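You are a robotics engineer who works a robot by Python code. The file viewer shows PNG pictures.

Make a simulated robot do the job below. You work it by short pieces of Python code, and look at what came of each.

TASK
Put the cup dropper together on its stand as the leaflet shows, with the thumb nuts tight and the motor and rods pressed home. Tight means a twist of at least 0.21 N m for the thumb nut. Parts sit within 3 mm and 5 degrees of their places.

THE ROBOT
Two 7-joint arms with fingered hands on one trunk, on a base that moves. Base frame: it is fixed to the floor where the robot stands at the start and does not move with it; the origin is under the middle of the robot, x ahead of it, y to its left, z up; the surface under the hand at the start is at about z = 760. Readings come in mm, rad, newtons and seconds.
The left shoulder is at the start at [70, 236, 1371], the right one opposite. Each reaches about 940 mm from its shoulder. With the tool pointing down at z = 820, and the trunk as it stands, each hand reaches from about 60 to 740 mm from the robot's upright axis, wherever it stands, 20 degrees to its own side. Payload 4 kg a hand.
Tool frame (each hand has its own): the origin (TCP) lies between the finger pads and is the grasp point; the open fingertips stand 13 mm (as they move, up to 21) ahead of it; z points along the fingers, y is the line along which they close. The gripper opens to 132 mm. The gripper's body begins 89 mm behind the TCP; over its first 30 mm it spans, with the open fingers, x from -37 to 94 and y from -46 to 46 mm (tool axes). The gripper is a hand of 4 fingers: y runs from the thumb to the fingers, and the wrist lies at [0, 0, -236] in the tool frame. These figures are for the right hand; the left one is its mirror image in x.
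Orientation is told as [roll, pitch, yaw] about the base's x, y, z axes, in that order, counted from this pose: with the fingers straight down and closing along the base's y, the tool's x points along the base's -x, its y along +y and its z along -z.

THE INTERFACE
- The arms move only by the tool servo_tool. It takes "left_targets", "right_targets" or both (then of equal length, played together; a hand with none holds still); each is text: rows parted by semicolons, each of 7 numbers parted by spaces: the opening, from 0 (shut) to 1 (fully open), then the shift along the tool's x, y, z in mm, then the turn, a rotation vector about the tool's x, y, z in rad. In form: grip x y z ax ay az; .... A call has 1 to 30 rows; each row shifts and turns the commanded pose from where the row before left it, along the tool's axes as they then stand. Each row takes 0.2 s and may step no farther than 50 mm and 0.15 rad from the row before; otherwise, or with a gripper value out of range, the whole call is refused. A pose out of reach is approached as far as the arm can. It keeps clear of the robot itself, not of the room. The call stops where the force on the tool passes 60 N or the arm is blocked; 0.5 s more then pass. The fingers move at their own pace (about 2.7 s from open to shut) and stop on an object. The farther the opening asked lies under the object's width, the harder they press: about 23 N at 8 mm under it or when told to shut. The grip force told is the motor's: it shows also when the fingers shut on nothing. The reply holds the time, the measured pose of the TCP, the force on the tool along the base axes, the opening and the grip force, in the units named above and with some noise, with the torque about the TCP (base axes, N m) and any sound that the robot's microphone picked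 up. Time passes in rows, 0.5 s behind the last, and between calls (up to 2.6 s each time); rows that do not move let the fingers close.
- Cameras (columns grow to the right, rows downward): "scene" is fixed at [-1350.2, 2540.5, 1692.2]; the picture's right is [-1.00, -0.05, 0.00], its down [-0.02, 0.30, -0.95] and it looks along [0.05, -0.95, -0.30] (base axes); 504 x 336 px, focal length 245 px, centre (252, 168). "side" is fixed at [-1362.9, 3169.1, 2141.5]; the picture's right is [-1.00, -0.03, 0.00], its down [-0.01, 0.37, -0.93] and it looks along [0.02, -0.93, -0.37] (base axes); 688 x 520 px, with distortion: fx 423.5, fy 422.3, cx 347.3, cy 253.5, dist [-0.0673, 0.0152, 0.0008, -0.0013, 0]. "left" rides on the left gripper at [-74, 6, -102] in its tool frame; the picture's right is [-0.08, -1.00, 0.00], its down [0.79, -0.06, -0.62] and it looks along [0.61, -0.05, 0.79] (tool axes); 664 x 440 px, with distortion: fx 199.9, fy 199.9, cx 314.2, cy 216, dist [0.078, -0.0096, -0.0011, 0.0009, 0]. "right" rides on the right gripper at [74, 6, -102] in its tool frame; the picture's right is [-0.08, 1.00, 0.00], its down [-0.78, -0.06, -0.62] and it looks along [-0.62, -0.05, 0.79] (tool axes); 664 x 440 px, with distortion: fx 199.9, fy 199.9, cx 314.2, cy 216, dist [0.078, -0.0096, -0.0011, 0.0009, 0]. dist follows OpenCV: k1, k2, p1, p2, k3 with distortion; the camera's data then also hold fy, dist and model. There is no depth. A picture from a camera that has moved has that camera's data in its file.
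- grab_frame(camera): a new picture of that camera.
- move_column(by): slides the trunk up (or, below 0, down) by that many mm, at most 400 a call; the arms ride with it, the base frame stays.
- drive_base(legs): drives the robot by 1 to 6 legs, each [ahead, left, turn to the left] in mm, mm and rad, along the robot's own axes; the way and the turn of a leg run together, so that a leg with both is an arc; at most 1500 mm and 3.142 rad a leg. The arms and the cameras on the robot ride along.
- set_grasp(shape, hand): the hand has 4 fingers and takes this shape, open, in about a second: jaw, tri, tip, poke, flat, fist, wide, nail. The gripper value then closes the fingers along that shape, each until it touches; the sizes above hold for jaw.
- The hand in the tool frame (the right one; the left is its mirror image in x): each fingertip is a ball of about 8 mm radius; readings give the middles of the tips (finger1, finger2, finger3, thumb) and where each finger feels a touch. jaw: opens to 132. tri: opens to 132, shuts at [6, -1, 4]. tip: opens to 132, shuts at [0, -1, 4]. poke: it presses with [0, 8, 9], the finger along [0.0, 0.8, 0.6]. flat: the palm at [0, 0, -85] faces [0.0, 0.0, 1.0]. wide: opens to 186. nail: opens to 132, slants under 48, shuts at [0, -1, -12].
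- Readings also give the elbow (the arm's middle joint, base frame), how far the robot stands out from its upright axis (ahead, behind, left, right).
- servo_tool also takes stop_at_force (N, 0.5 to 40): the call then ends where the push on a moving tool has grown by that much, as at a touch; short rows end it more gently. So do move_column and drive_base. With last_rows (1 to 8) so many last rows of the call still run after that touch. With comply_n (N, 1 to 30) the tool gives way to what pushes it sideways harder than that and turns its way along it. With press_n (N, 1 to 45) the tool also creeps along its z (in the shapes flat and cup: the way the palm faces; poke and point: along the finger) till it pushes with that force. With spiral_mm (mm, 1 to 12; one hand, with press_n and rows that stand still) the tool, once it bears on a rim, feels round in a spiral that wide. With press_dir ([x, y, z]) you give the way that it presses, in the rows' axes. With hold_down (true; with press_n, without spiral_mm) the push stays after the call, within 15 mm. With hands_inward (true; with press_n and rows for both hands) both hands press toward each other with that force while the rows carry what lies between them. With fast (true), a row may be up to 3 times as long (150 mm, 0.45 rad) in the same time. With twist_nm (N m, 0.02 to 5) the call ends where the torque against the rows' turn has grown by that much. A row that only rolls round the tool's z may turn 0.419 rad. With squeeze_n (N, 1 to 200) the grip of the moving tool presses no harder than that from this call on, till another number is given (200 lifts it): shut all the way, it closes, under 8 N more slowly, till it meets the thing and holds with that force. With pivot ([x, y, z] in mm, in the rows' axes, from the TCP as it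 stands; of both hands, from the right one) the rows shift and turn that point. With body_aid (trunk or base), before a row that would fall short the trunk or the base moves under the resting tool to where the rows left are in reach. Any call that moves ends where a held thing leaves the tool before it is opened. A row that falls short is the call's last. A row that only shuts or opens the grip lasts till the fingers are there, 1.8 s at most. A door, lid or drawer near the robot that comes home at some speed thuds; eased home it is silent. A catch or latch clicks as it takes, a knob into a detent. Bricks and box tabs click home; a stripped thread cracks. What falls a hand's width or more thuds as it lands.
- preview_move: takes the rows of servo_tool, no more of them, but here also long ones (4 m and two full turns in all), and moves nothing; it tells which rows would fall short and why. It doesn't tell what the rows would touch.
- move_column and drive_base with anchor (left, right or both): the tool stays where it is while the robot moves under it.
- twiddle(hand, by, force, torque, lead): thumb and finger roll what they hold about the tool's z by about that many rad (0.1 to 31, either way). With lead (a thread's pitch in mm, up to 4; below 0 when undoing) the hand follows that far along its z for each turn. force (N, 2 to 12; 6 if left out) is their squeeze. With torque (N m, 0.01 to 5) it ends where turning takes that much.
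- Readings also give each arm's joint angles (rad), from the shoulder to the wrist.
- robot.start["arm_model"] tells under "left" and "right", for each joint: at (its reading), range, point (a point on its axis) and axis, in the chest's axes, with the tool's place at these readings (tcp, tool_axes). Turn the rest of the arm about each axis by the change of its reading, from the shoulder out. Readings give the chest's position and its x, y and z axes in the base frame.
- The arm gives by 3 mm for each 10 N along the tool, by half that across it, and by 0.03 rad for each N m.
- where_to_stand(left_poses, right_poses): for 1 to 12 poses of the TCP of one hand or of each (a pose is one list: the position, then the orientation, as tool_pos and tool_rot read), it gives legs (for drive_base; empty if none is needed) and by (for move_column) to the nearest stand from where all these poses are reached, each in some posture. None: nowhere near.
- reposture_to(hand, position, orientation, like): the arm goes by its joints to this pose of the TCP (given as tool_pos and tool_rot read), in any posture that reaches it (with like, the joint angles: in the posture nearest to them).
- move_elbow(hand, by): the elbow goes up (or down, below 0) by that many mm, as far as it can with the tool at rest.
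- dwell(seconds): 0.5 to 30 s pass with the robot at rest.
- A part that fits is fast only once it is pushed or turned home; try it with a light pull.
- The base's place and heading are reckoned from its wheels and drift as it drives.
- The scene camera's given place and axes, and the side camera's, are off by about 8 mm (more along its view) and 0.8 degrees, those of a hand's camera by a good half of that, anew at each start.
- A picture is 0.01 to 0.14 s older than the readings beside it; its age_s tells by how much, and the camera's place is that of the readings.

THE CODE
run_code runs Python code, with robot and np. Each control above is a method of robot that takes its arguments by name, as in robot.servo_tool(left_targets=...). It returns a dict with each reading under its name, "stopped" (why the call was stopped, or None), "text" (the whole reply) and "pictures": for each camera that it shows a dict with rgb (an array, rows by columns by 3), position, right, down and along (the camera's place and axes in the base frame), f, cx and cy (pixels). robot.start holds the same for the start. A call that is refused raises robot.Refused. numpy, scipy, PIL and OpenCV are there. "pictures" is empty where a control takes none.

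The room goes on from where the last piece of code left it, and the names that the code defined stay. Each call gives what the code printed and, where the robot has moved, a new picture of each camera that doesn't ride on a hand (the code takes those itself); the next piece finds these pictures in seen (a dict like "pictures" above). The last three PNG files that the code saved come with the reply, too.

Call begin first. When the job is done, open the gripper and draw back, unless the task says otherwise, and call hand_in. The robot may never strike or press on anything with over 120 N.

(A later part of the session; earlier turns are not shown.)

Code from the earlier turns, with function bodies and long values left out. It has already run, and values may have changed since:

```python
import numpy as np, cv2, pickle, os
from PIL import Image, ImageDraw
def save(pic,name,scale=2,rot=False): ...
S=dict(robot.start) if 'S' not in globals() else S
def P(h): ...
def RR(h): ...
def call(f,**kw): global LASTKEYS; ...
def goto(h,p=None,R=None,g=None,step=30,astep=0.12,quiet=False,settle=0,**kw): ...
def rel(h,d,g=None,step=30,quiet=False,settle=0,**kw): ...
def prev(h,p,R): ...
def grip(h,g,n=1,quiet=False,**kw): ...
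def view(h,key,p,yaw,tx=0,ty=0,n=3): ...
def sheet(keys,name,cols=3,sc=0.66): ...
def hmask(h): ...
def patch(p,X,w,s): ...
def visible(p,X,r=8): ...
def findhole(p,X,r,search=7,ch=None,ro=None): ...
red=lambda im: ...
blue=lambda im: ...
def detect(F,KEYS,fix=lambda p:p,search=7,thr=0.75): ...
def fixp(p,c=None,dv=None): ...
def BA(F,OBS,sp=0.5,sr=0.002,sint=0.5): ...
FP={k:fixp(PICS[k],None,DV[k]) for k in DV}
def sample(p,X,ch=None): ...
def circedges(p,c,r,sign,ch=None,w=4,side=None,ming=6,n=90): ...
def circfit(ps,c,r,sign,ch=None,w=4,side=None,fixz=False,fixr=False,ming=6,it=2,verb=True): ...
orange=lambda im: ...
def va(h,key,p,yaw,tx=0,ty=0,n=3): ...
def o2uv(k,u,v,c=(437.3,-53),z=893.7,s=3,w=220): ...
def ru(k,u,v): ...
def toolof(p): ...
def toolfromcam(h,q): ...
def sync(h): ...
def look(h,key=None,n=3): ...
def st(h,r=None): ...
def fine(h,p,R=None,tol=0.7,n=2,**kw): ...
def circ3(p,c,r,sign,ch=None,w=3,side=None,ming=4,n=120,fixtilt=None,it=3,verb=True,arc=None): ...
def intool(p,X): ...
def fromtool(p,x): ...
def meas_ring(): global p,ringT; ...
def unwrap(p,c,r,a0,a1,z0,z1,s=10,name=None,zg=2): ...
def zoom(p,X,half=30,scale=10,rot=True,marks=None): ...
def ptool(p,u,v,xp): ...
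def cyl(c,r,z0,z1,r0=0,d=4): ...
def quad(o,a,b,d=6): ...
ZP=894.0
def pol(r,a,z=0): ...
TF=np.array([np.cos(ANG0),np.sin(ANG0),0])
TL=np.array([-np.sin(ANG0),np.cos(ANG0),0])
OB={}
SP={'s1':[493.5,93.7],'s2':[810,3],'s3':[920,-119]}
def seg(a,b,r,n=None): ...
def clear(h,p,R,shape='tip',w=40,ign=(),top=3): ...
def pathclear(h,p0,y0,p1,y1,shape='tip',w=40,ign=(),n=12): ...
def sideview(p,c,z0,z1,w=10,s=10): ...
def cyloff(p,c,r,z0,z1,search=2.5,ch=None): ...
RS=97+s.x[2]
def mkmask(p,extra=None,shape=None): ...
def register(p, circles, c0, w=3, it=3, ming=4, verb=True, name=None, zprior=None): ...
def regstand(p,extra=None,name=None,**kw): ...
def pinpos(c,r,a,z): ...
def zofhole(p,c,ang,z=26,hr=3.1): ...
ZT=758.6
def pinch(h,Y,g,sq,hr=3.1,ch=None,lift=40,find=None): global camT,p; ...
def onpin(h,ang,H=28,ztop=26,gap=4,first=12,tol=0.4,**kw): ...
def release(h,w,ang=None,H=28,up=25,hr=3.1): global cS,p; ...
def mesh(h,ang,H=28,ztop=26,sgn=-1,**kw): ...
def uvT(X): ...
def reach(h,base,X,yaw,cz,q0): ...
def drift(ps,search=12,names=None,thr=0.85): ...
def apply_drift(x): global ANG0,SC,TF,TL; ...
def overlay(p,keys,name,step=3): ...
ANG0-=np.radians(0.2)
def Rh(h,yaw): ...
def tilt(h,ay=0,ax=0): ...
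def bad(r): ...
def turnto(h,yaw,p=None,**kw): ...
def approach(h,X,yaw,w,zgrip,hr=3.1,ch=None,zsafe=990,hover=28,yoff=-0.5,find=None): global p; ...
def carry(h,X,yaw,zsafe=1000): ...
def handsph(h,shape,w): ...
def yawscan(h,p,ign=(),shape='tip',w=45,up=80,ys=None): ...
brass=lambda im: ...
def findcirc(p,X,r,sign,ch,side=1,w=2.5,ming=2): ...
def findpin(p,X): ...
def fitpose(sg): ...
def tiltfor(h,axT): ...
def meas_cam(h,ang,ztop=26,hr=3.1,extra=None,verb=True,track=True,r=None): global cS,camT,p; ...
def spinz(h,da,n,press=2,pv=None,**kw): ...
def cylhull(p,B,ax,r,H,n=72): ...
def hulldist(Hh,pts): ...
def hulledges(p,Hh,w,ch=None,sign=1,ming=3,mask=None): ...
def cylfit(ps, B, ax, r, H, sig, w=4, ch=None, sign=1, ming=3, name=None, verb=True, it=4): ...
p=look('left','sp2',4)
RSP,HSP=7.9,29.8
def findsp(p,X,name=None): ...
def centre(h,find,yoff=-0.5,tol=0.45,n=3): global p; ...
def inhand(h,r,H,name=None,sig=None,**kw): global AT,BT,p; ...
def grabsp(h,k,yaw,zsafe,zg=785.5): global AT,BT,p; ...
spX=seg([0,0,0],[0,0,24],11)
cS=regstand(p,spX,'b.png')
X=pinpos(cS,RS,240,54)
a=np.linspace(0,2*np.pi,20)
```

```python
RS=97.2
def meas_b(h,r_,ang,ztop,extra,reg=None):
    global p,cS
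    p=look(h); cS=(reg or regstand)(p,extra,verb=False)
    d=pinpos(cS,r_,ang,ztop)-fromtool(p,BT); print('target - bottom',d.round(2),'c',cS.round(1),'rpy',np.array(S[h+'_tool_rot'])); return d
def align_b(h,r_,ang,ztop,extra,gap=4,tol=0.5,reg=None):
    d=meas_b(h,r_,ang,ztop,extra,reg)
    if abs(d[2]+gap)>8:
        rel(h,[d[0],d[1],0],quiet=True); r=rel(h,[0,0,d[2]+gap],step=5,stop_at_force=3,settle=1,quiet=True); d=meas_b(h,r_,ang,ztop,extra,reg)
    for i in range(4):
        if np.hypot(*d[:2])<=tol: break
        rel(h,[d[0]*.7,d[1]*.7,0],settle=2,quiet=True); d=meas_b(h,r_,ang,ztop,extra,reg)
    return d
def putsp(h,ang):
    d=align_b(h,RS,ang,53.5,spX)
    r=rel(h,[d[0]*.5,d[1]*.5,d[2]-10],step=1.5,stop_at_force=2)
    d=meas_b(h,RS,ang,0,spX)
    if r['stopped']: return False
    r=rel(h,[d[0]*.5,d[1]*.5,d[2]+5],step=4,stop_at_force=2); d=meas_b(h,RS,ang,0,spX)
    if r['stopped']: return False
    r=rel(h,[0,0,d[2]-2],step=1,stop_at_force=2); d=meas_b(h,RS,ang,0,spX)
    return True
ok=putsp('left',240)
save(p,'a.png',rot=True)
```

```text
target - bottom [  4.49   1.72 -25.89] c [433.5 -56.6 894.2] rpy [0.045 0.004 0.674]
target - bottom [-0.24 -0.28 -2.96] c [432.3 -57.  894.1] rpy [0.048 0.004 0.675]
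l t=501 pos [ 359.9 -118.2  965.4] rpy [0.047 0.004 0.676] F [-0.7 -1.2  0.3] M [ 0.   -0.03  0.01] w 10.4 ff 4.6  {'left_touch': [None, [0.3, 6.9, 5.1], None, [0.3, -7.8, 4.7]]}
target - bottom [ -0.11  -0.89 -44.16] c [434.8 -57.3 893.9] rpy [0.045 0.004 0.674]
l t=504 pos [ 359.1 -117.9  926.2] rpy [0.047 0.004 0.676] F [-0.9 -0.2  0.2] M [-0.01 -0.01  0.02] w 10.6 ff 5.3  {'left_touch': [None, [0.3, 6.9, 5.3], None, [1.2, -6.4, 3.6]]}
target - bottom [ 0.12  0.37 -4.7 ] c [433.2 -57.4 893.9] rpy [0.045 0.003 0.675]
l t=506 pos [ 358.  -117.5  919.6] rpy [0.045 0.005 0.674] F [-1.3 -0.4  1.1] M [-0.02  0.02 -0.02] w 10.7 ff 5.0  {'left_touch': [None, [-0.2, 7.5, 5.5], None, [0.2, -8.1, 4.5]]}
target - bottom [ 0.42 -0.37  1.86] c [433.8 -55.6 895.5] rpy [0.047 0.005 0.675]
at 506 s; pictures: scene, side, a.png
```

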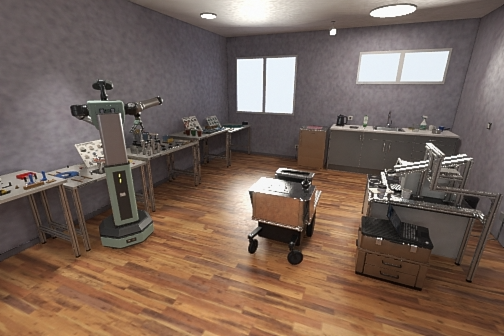

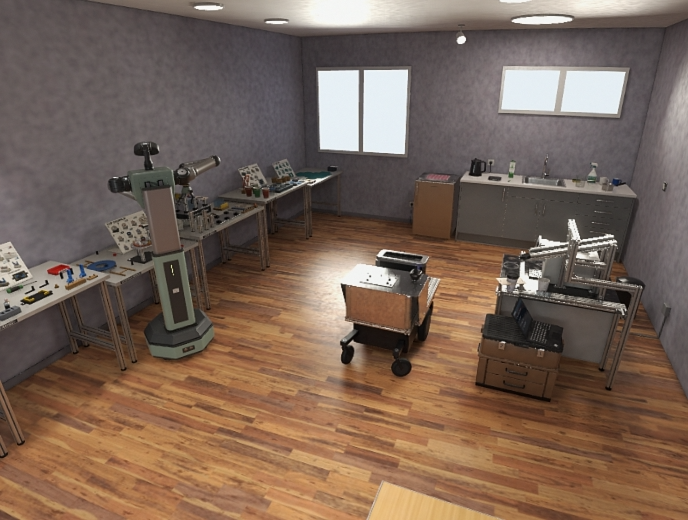

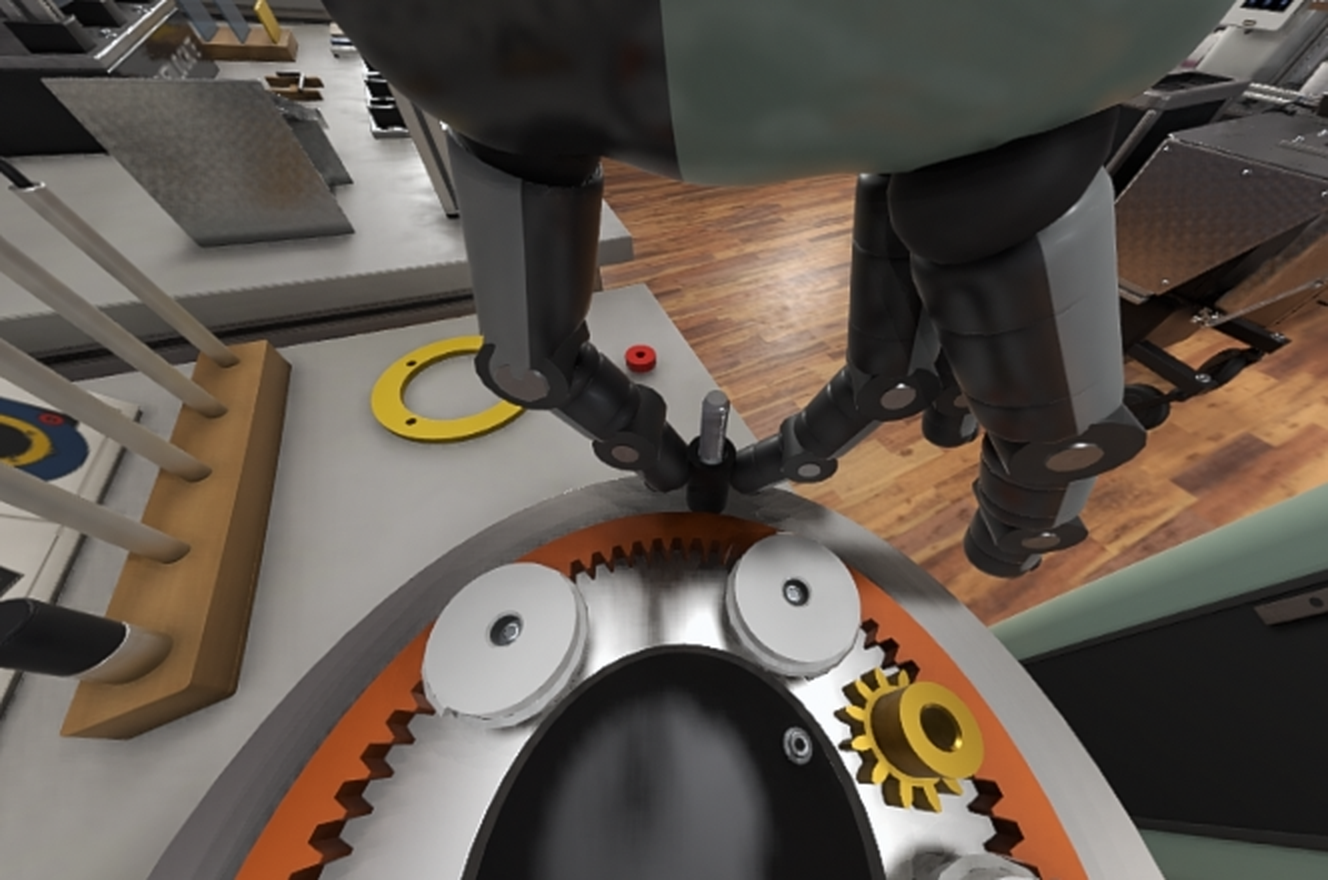

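```python
grip('left',26/132,1,quiet=True); rel('left',[0,0,70],step=10,quiet=True)
OB['stud2']=np.vstack([cyl(pol(RS,240),4,ZP,948),cyl(pol(RS,240),8,ZP,924)])
tilt('left',0); turnto('left',1.6,[680,0,1000],quiet=True)
r=call('move_column',by=-150); sync('left'); print(S['chest position']); st('right')
tilt('left',0.22)
yawscan('left',[*SP['s3'],786],['s3'],w=26,up=100,ys=np.arange(1.8,3.4,.15))
print(clear('left',[*SP['s3'],786],Rh('left',2.5),'tip',26,['s3'],4))
print([clear('left',np.array([800,-20,860])*(1-t)+np.array([*SP['s3'],830])*t,Rh('left',2.5),'tip',26,['s3'],1) for t in np.linspace(0,1,6)])
```

```text
[189.0, 112.3, 1302.1]
r t=515 pos [ 138.8 -387.5 1001.2] rpy [ 0.007  0.001 -0.644] F [0.5 0.2 0.1] M [0.   0.01 0.02] w 44.4 ff 0.1  
1.80:(4.9, 'leaflet')  1.95:(4.9, 'leaflet')  2.10:(13.4, 'leaflet')  2.25:(3.2, 'leaflet')  2.40:(5.0, 'leaflet')  2.55:(6.6, 'leaflet')  2.70:(4.6, 'leaflet')  2.85:(11.7, 'leaflet')  3.00:(18.4, 'wall')  3.15:(5.0, 'wall')  3.30:(-5.6, 'wall')  
[(7.6, 'leaflet'), (45.6, 'wall'), (101.3, 'n3'), (111.8, 'rest2')]
[[(36.9, 'leaflet')], [(34.7, 'leaflet')], [(24.0, 'leaflet')], [(1.1, 'leaflet')], [(2.9, 'leaflet')], [(11.9, 'leaflet')]]
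at 515 s; pictures: scene, side
```

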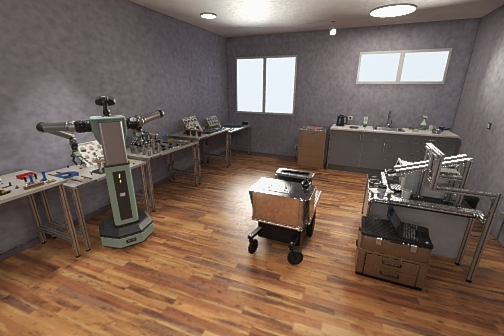

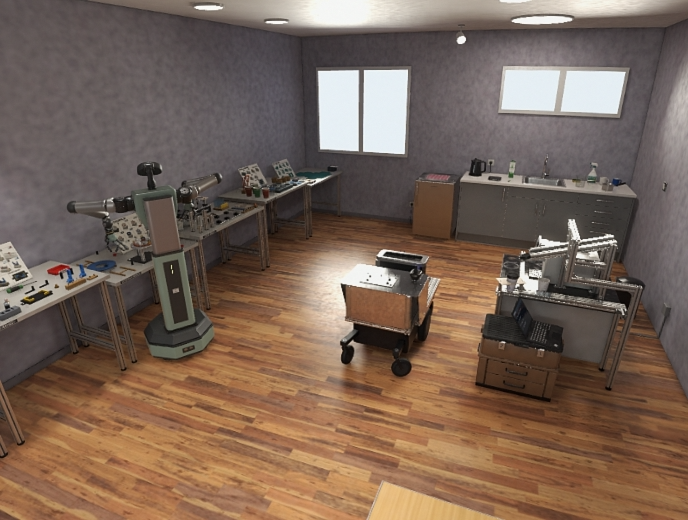

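```python
tilt('left',0.2)
yawscan('left',[*SP['s3'],786],['s3'],shape='jaw',w=26,up=60,ys=np.arange(1.8,3.2,.15))
for y in (2.2,2.4):
    print(y,clear('left',[*SP['s3'],786],Rh('left',y),'jaw',26,['s3'],3))
    print([clear('left',np.array([870,-20,840])*(1-t)+np.array([*SP['s3'],815])*t,Rh('left',y),'jaw',26,['s3'],1) for t in np.linspace(0,1,6)])
prev('left',[*SP['s3'],786],Rh('left',2.3))
```

```text
1.80:(20.5, 'wall')  1.95:(25.6, 'wall')  2.10:(31.7, 'wall')  2.25:(37.5, 'wall')  2.40:(41.1, 'wall')  2.55:(42.0, 'wall')  2.70:(38.5, 'wall')  2.85:(34.5, 'wall')  3.00:(27.2, 'leaflet')  3.15:(12.9, 'leaflet')  
2.2 [(35.9, 'wall'), (53.5, 'leaflet'), (109.7, 'n3')]
[[(65.9, 'rest2')], [(73.3, 'rest2')], [(82.8, 'leaflet')], [(69.8, 'leaflet')], [(53.2, 'wall')], [(35.9, 'wall')]]
2.4 [(41.1, 'wall'), (52.5, 'leaflet'), (107.1, 'n3')]
[[(64.7, 'rest2')], [(71.7, 'rest2')], [(82.2, 'rest2')], [(71.9, 'leaflet')], [(58.5, 'wall')], [(41.0, 'wall')]]
every row is in reach
left fingertips at the last pose, as now bent (base frame): [[829.0, -180.0, 789.0], [905.0, -147.0, 778.0], [856.0, -216.0, 801.0], [937.0, -117.0, 780.0]]
at 515 s; pictures: scene, side
```

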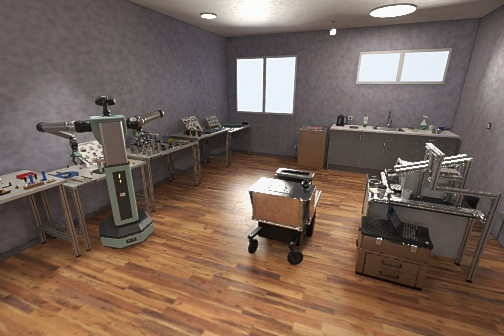

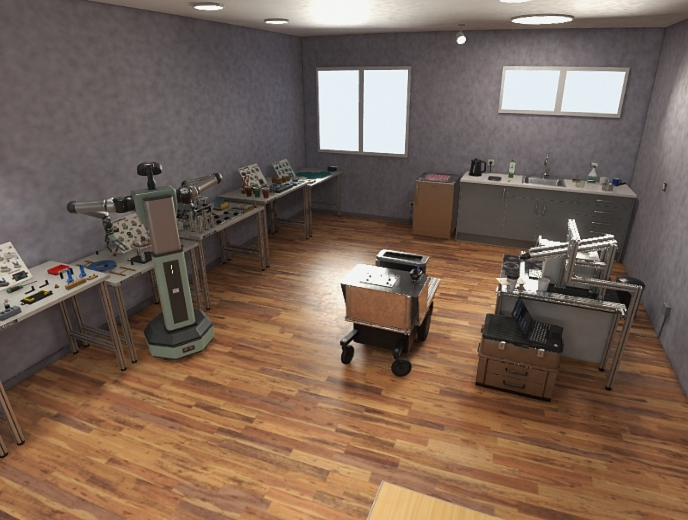

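```python
call('set_grasp',shape='jaw',hand='left'); grip('left',26/132,2,quiet=True)
turnto('left',2.3,[780,10,850],quiet=True); turnto('left',2.3,[870,-20,840],quiet=True)
sync('left'); turnto('left',2.3,[SP['s3'][0]-3,SP['s3'][1]+3,815],stop_at_force=4)
p=look('left'); save(p,'b.png',rot=True)
Y,_=findsp(p,SP['s3'],'c.png'); SP['s3']=list(Y[:2])
```

```text
l t=528 pos [ 916.9 -131.5  815.5] rpy [-0.005  0.201  2.294] F [-0.3  0.3 -0.3] M [ 0.   -0.03  0.01] w 26.1 ff 0.0  
cyl B [ 922.28 -132.3   758.6 ] axis [ 0. -0.  1.] r 7.73 H 29.85 n [101] med px 0.11
at 528 s; pictures: scene, side, b.png, c.png
```

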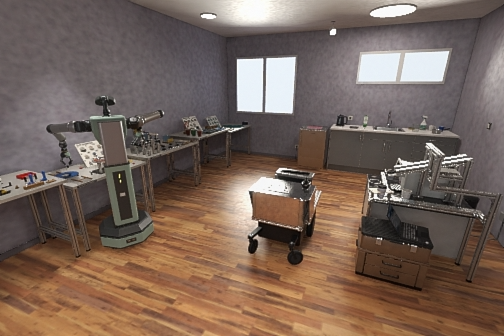

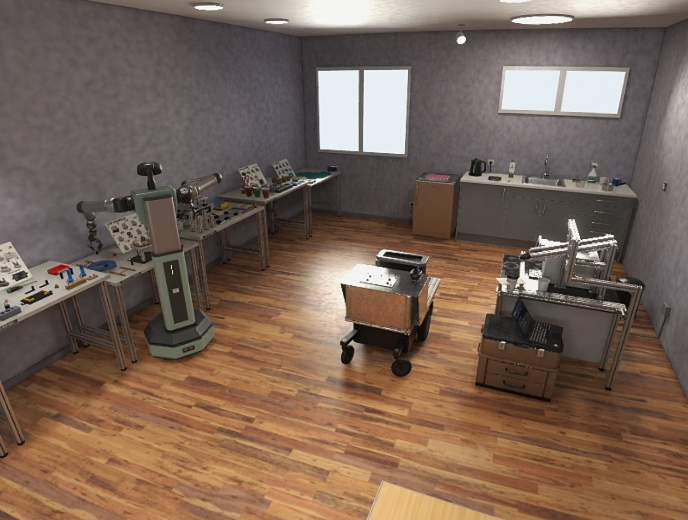

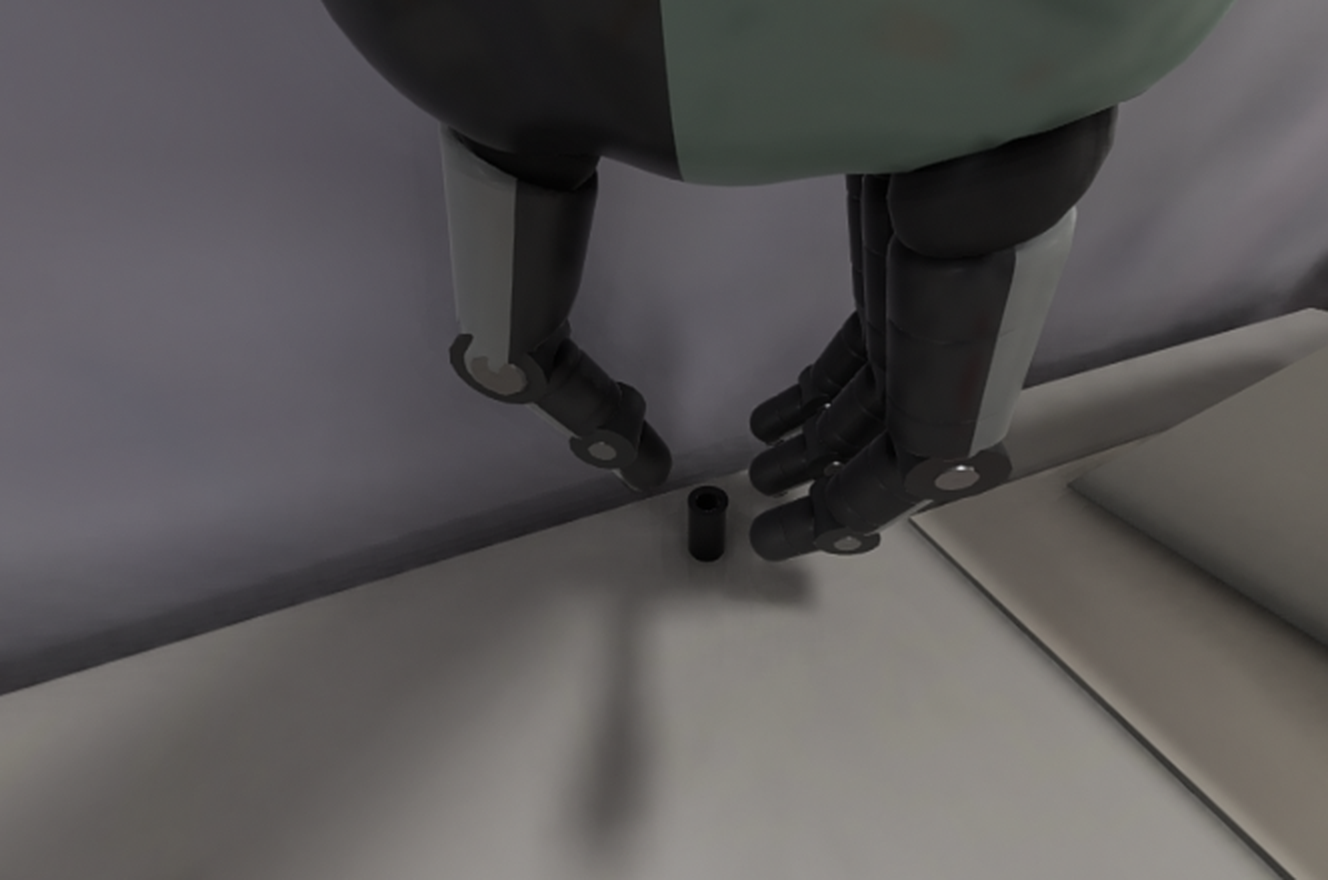

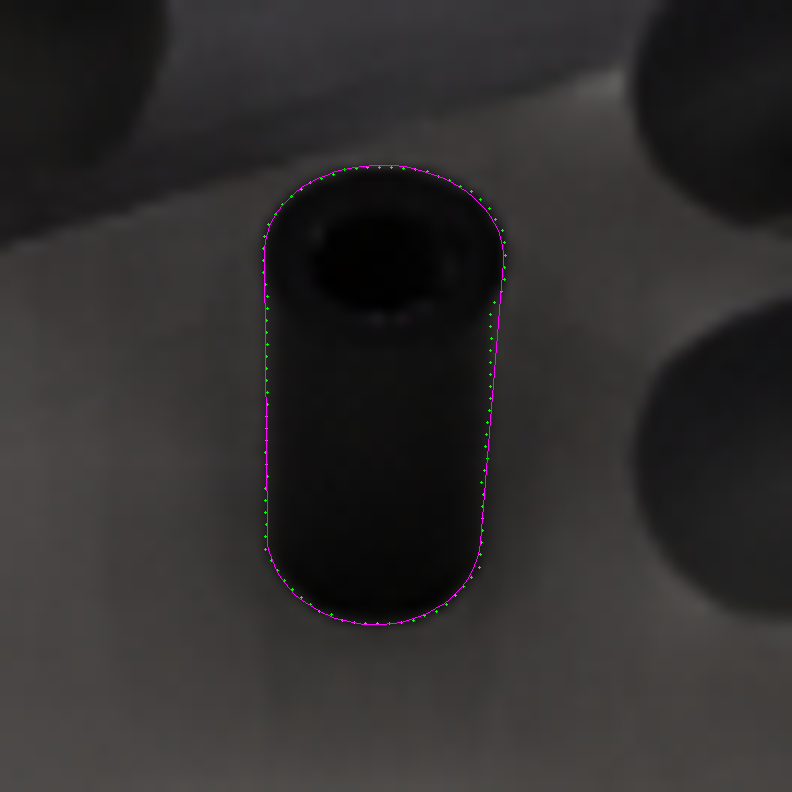

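```python
grabsp('left','s3',2.3,812,zg=786)
print(S['left_fingertips'])
```

```text
cyl B [ 922.36 -133.23  758.6 ] axis [0. 0. 1.] r 7.73 H 29.83 n [103] med px 0.09
seen [ 922.365 -133.233  788.4  ] q 1.00
l t=531 pos [ 920.3 -133.8  784.9] rpy [-0.007  0.2    2.306] F [-0.4 -0.1  0.1] M [-0.03 -0.02  0.03] w 26.1 ff 0.1  
cyl B [ 922.15 -133.83  758.6 ] axis [-0. -0.  1.] r 7.71 H 29.86 n [119] med px 0.11
part - pinch point [ 0.04 -0.72  7.61] in tool [ 2.05 -0.1  -2.86] q 1.00
cyl B [ 922.15 -133.84  758.6 ] axis [-0. -0.  1.] r 7.71 H 29.85 n [119] med px 0.10
offset in tool [0.55 0.46 0.11]
cyl B [ 922.14 -133.73  758.6 ] axis [-0. -0.  1.] r 7.69 H 29.87 n [119] med px 0.11
offset in tool [0.56 0.04 0.11]
cyl B [ 922.72 -132.81  758.6 ] axis [0. 0. 1.] r 7.66 H 29.73 n [120] med px 0.15
offset in tool [-0.58 -0.61 -0.11]
cyl B [ 922.19 -133.79  758.6 ] axis [ 0. -0.  1.] r 7.76 H 30.05 n [119] med px 0.12
offset in tool [1.32 0.12 0.27]
l t=535 pos [ 920.3 -132.4  785.9] rpy [-0.007  0.2    2.304] F [ 0.7 -0.1  0.1] M [-0.02 -0.03  0.02] w 10.2 ff 5.5  {'left_touch': [None, [-0.2, 9.5, 4.9], None, [0.5, -5.9, 3.6]], 'left_mean force': [-0.07, 0.23, 0.25]}
in hand: bottom [-2.5   0.18 27.8 ] top [ 5.17  2.31 -0.92] axis [ 0.257  0.071 -0.964] world axis [-0.016 -0.096  0.995]
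l t=536 pos [ 920.6 -135.   825.5] rpy [-0.007  0.201  2.306] F [-0.3  0.6  0.5] M [-0.01 -0.02 -0.01] w 9.8 ff 4.4  {'left_touch': [None, [0.3, 9.7, 5.1], None, [1.2, -6.3, 4.1]]}
in hand: bottom [-2.33  0.26 28.33] top [ 4.79  2.07 -0.55] axis [ 0.239  0.061 -0.969] world axis [-0.02  -0.076  0.997]
[[-22.3, 8.5, 5.2], [0.1, 15.7, 6.1], [23.1, 12.5, 4.1], [0.4, -13.9, 3.2]]
at 536 s; pictures: scene, side, a.png
```

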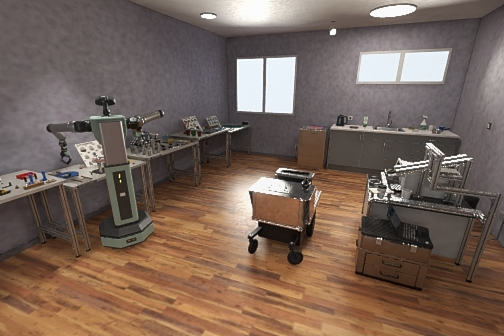

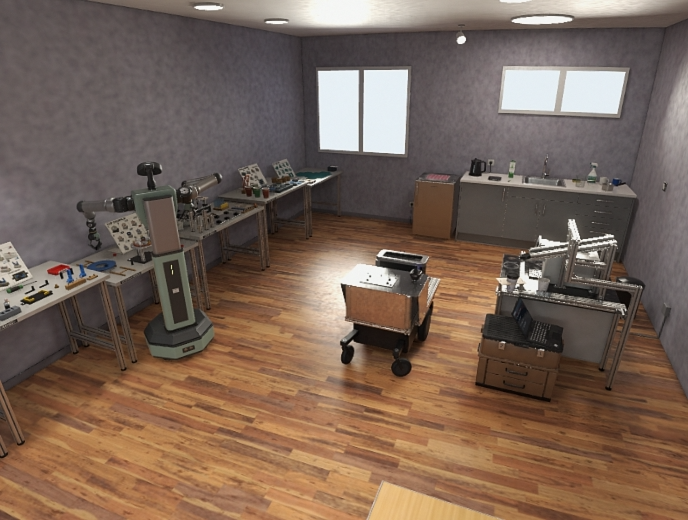

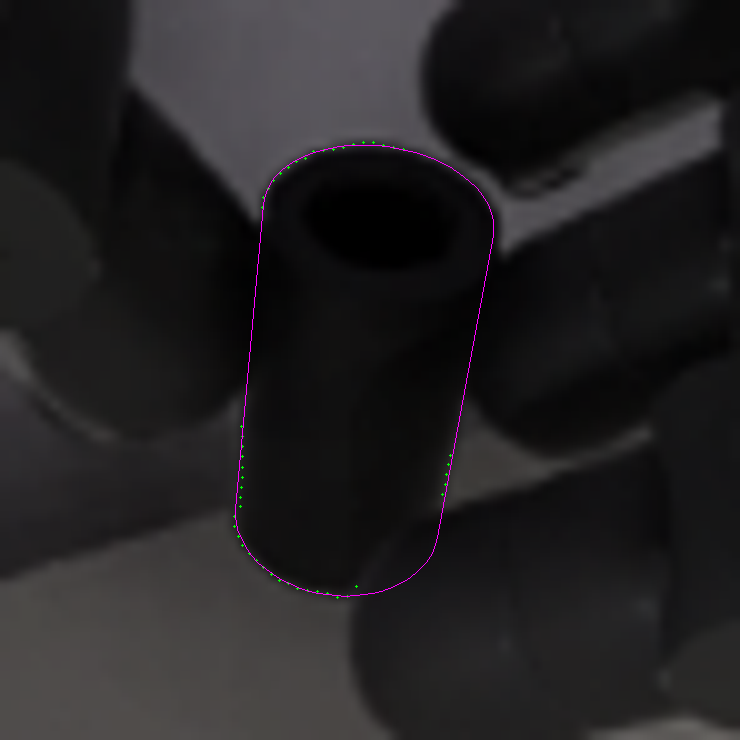

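```python
del OB['s3']
goto('left',[870,-20,850],quiet=True); goto('left',[740,10,880],quiet=True)
r=call('move_column',by=145); sync('left'); print(S['chest position'])
BT=BT+np.array([-1.8,0,-2.6])
SIGH=[3,3,.15,.15,.15,.05,.1]
inhand('left',RSP,HSP,sig=SIGH); tiltfor('left',AT)
turnto('left',-0.36,pol(RS,0,1002),settle=1); print(S['left_joint angles'])
inhand('left',RSP,HSP,'a.png',sig=SIGH); print(S.get('left_touch'))
cS=regstand(p,spX,'b.png')
X=pinpos(cS,RS,0,53.5); print(X-fromtool(p,BT))
```

```text
[189.4, 110.2, 1445.0]
in hand: bottom [-3.03  0.11 25.94] top [ 2.02  1.49 -3.4 ] axis [ 0.17   0.047 -0.984] world axis [-0.057 -0.015  0.998]
tilt [-0.047  0.17   0.   ] [ 0. -0.  1.]
l t=544 pos [ 629.5  -43.  1012.6] rpy [0.043 0.173 0.972] F [ 0.2 -0.1  0.3] M [-0.01 -0.04 -0.02] w 9.9 ff 4.9  {'left_touch': [None, [-1.3, 8.7, 4.7], None, [2.0, -7.6, 4.2]]}
l t=547 pos [ 523.7  -92.  1002.4] rpy [ 0.047  0.168 -0.358] F [-0.6  0.2 -0.4] M [-0.01  0.01 -0.01] w 9.9 ff 5.2  {'left_touch': [None, [-0.6, 8.6, 5.5], None, [1.0, -5.9, 4.1]]}
[1.674, 0.6, -2.176, 2.091, -1.018, -0.016, -1.147]
in hand: bottom [-2.86 -0.   25.96] top [ 2.21  1.22 -3.38] axis [ 0.17   0.041 -0.985] world axis [-0.006 -0.004  1.   ]
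[None, [-0.6, 8.6, 5.5], None, [1.0, -5.9, 4.1]]
reg [433.81 -57.16 893.08] n [15, 54] med 0.25
[  2.046  -3.527 -29.09 ]
at 547 s; pictures: scene, side, a.png, b.png
```

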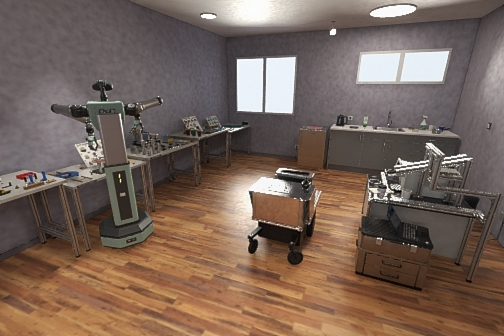

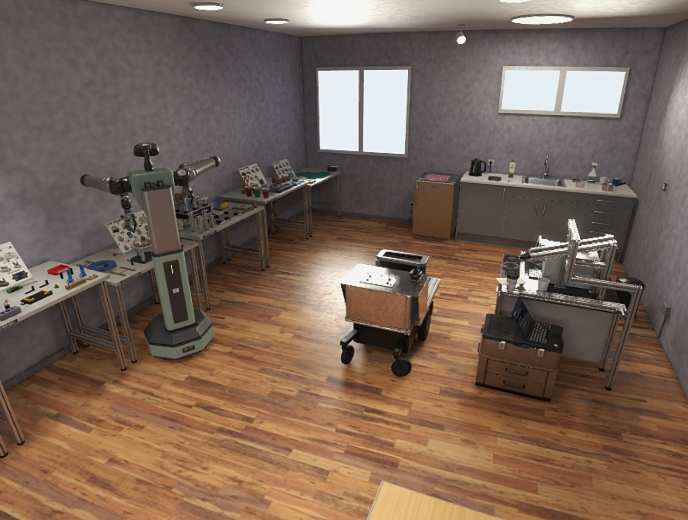

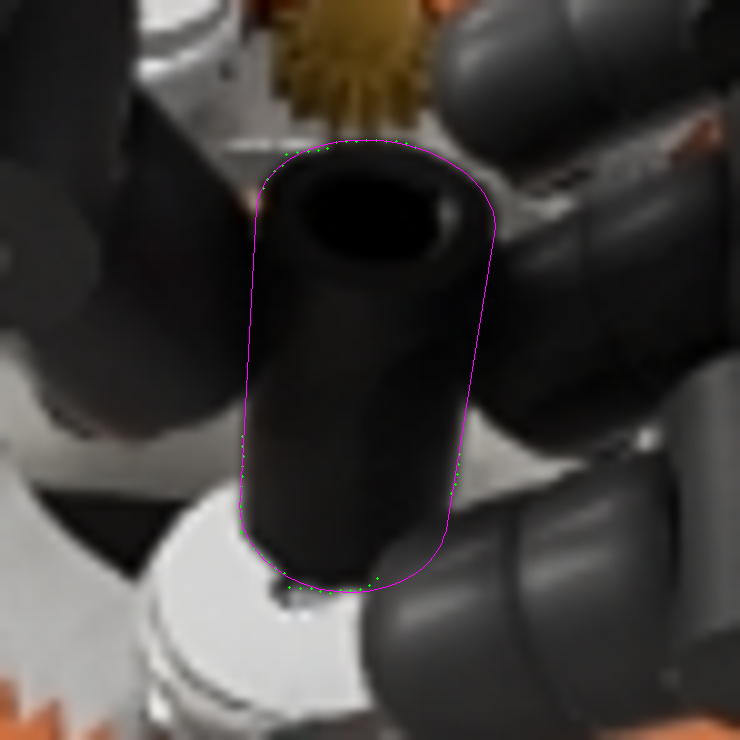

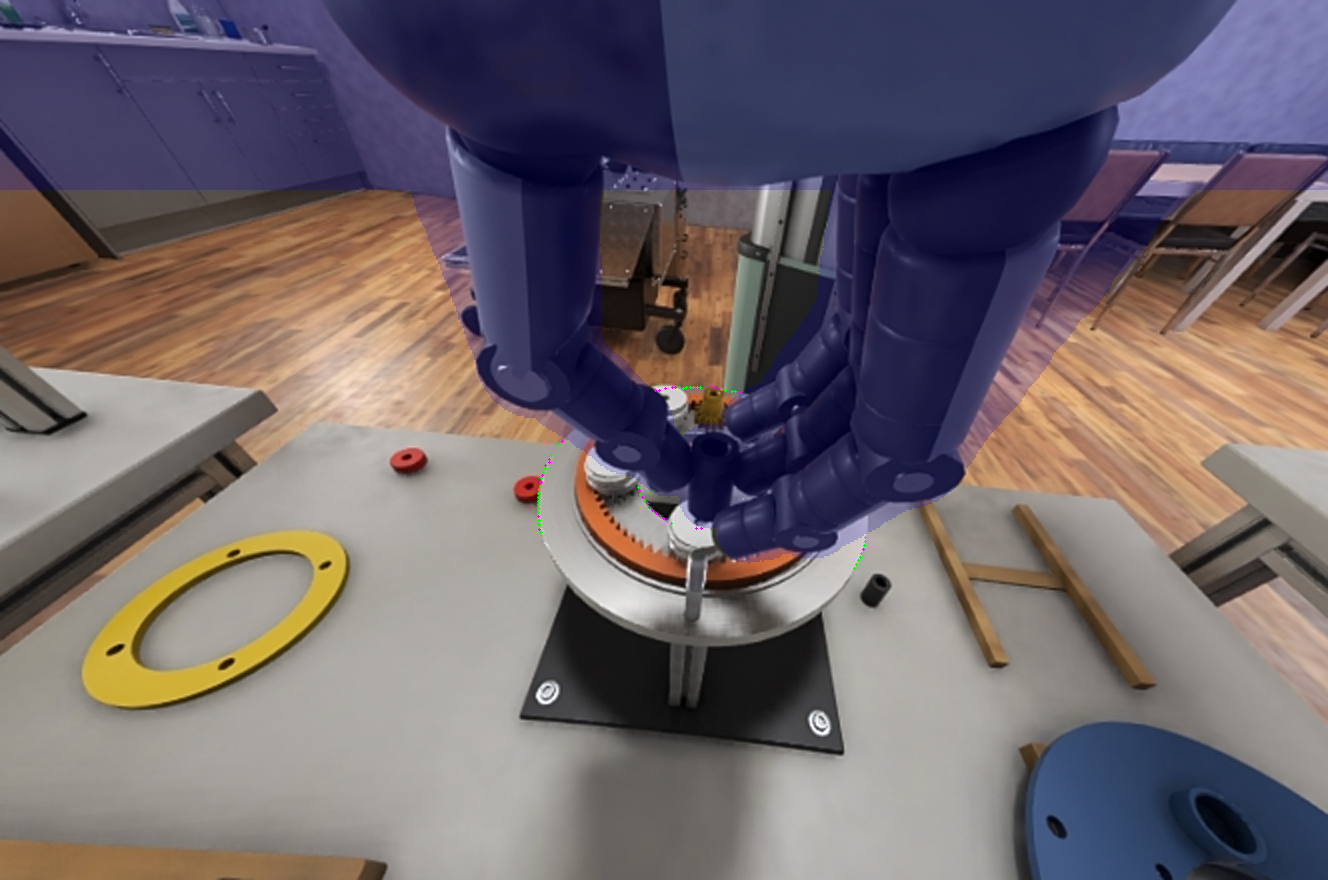

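```python
q=dict(FP['rs']); q['mask']=True
for z in (893.3,883.3):
    print(circfit([q],[436.6,-52.9,z],108,0,w=3,side=-1,fixr=True,ming=3))
STAND=[(0,0,0,46,0,None,None),(0,0,0,108,0,1,None),(0,0,0,108,0,-1,None),(0,0,-10,108,0,-1,None)]
cS=regstand(p,spX,'b.png')
X=pinpos(cS,RS,0,53.5); print(X-fromtool(p,BT), cyloff(p,X,4,cS[2]+4,cS[2]+26))
a=np.linspace(0,2*np.pi,20)
Image.fromarray(zoom(p,X-[0,0,20],40,11,marks=np.vstack([X+np.c_[3.1*np.cos(a),3.1*np.sin(a),0*a],X+np.c_[4*np.cos(a),4*np.sin(a),0*a-53.5]]))).save('c.png')
```

```text
circle [437.911 -50.53  895.612 108.   ] n 23 med res 0.19
[437.911 -50.53  895.612 108.   ]
circle [437.004 -52.837 883.639 108.   ] n 30 med res 0.08
[437.004 -52.837 883.639 108.   ]
reg [433.73 -57.01 893.33] n [15, 53, 67, 67] med 0.15
[  1.963  -3.375 -28.841] (np.float64(0.5400000000000027), array([0.362, 0.932, 0.   ]), np.float64(4.793663660842057))
at 547 s; pictures: b.png, c.png
```

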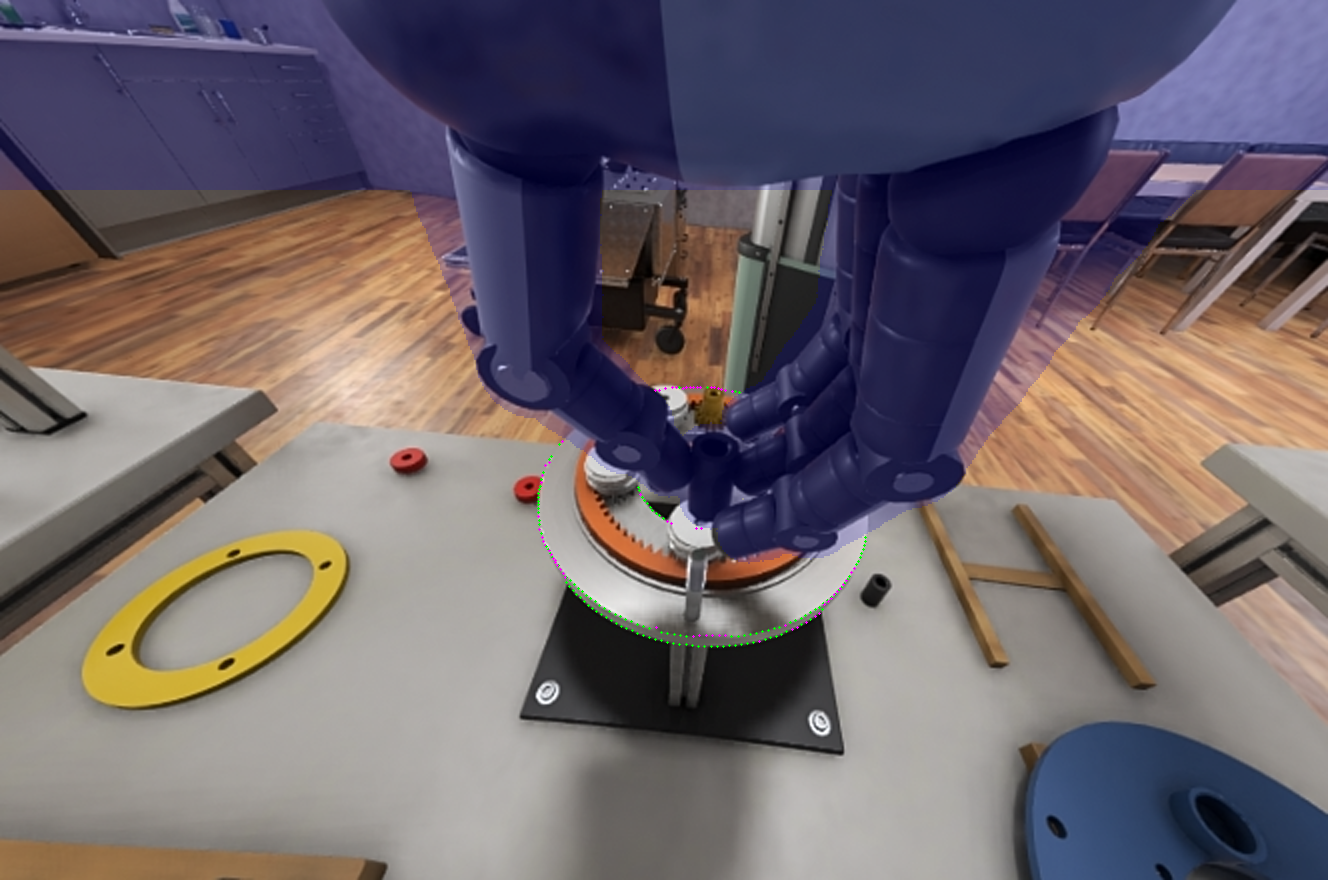

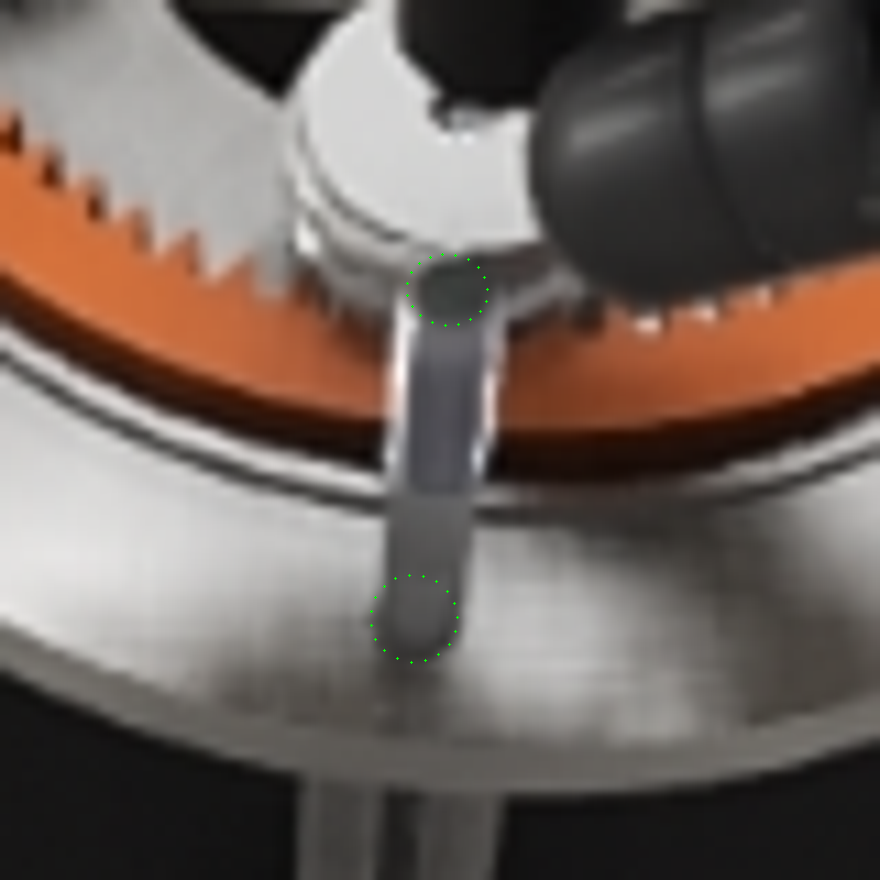

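```python
ANG0+=np.radians(0.2)
h='left'; ang=0
d=align_b(h,RS,ang,53.5,spX)
r=rel(h,[d[0]*.5,d[1]*.5,d[2]-10],step=1.5,stop_at_force=2)
d=meas_b(h,RS,ang,0,spX)
for dz in (6,10,14): print(dz,clear(h,P(h)+[0,0,d[2]+dz],RR(h),'jaw',8,['stud0'],2))
if not r['stopped']:
    r=rel(h,[d[0]*.5,d[1]*.5,d[2]+12],step=4,stop_at_force=2); d=meas_b(h,RS,ang,0,spX)
save(p,'a.png',rot=True)
```

```text
target - bottom [  2.11  -3.06 -28.76] c [433.8 -57.  893.4] rpy [ 0.047  0.167 -0.355]
target - bottom [ 0.47  0.71 -2.82] c [434.3 -57.3 895.6] rpy [ 0.046  0.167 -0.358]
target - bottom [ 0.35  0.75 -2.9 ] c [434.2 -57.2 895.9] rpy [ 0.046  0.166 -0.358]
target - bottom [-0.38 -0.34 -2.86] c [433.3 -57.8 895. ] rpy [ 0.046  0.167 -0.356]
target - bottom [-0.19 -0.02 -2.9 ] c [433.4 -57.8 895.4] rpy [ 0.046  0.167 -0.356]
l t=553 pos [525.1 -95.  964.6] rpy [ 0.047  0.166 -0.356] F [0.5 0.3 0.5] M [ 0.01  0.01 -0.04] w 9.9 ff 4.7  {'left_touch': [None, [-1.9, 9.0, 4.9], None, [0.8, -6.8, 4.1]]}
target - bottom [  0.44   0.32 -43.76] c [433.9 -57.5 894.9] rpy [ 0.048  0.168 -0.355]
6 [(-3.8, 'pin0'), (13.9, 'ring')]
10 [(0.1, 'pin0'), (17.1, 'ring')]
14 [(4.0, 'pin0'), (20.4, 'ring')]
l t=555 pos [525.7 -94.  933. ] rpy [ 0.046  0.169 -0.358] F [-0.4 -0.3  0.4] M [-0.03 -0.01 -0.01] w 9.9 ff 5.3  {'left_touch': [None, [-0.5, 7.7, 4.3], None, [1.3, -7.5, 4.1]]}
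target - bottom [ -0.7   -0.42 -13.97] c [432.3 -58.4 893.2] rpy [ 0.048  0.168 -0.358]
at 555 s; pictures: scene, side, a.png
```

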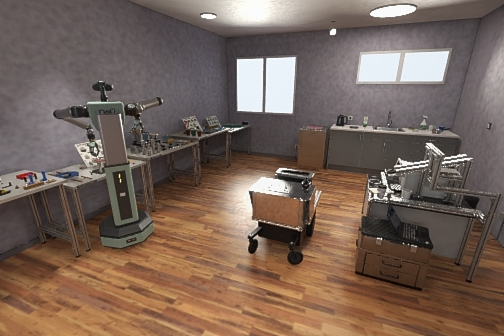

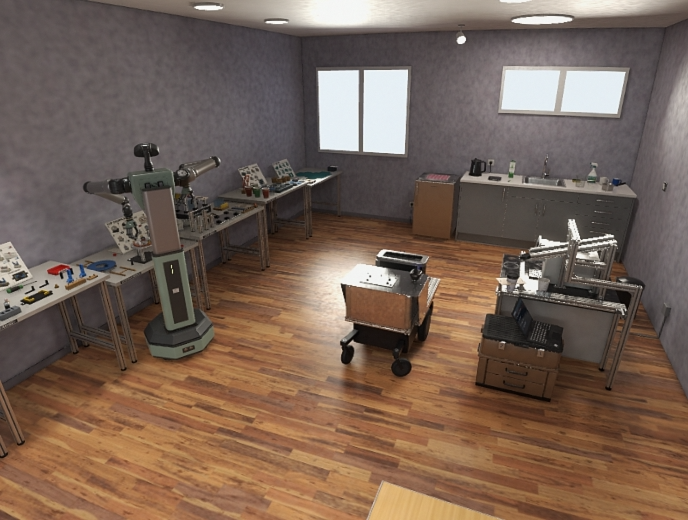

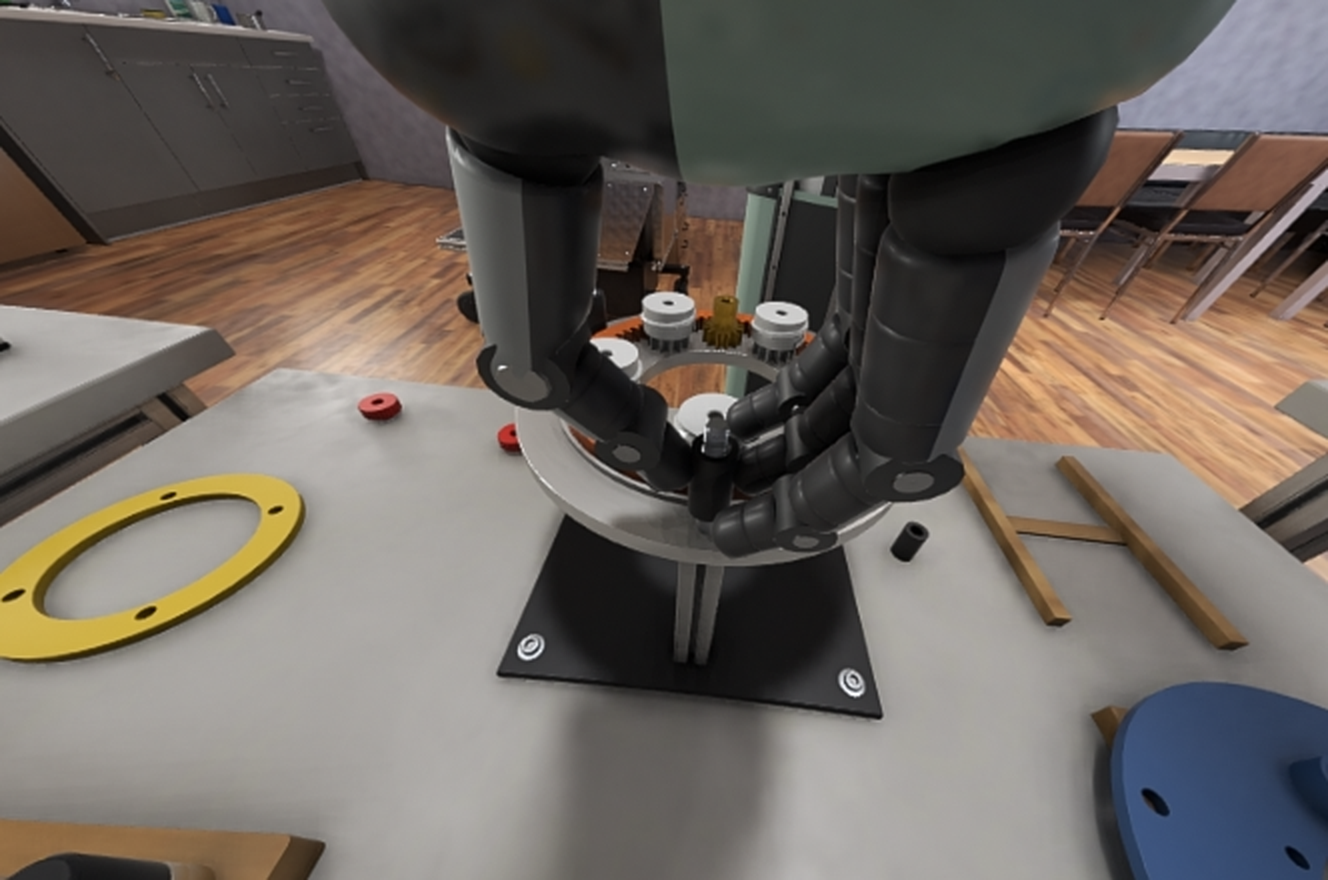

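```python
grip('left',26/132,1,quiet=True); rel('left',[0,0,55],step=10,quiet=True,settle=1)
OB['stud0']=np.vstack([cyl(pol(RS,0),4,ZP,948),cyl(pol(RS,0),8,ZP,924)])
p=look('left'); Image.fromarray(zoom(p,pol(RS,0,915),45,9)).save('a.png')
Y,_=findsp(p,SP['s1']); SP['s1']=list(Y[:2]); OB['s1']=cyl(SP['s1'],8,ZT,789)
OB['rest1']=np.vstack([quad([555,150,773],-TF*170,TL*10),quad([590,240,773],-TF*170,TL*10)])
overlay(p,['rest1'],'b.png',1)
tilt('left',0.2)
yawscan('left',[*SP['s1'],786],['s1'],shape='tip',w=26,up=120,ys=np.arange(0.6,1.9,.15))
yawscan('left',pol(RS,120,ZP+27),['stud1'],w=24,ys=np.arange(-1.9,-0.9,.15))
prev('left',pol(RS,120,1000),Rh('left',-1.35))
```

```text
cyl B [490.01  89.51 758.6 ] axis [ 0. -0.  1.] r 7.73 H 29.42 n [51] med px 0.05
0.60:(7.4, 'rest1')  0.75:(14.3, 'rest1')  0.90:(23.8, 'rest1')  1.05:(29.5, 'plate')  1.20:(31.2, 'plate')  1.35:(29.4, 'plate')  1.50:(20.7, 'plate')  1.65:(7.8, 'plate')  1.80:(-4.8, 'plate')  
-1.90:(-6.8, 'pin1')  -1.75:(-3.3, 'pin1')  -1.60:(6.3, 'pin1')  -1.45:(10.9, 'ring')  -1.30:(8.9, 'ring')  -1.15:(5.8, 'pin2')  -1.00:(2.5, 'pin2')  
every row is in reach
left fingertips at the last pose, as now bent (base frame): [[444.0, 20.0, 991.0], [439.0, 43.0, 995.0], [433.0, 64.0, 1000.0], [397.0, 33.0, 997.0]]
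at 558 s; pictures: scene, side, a.png, b.png
```

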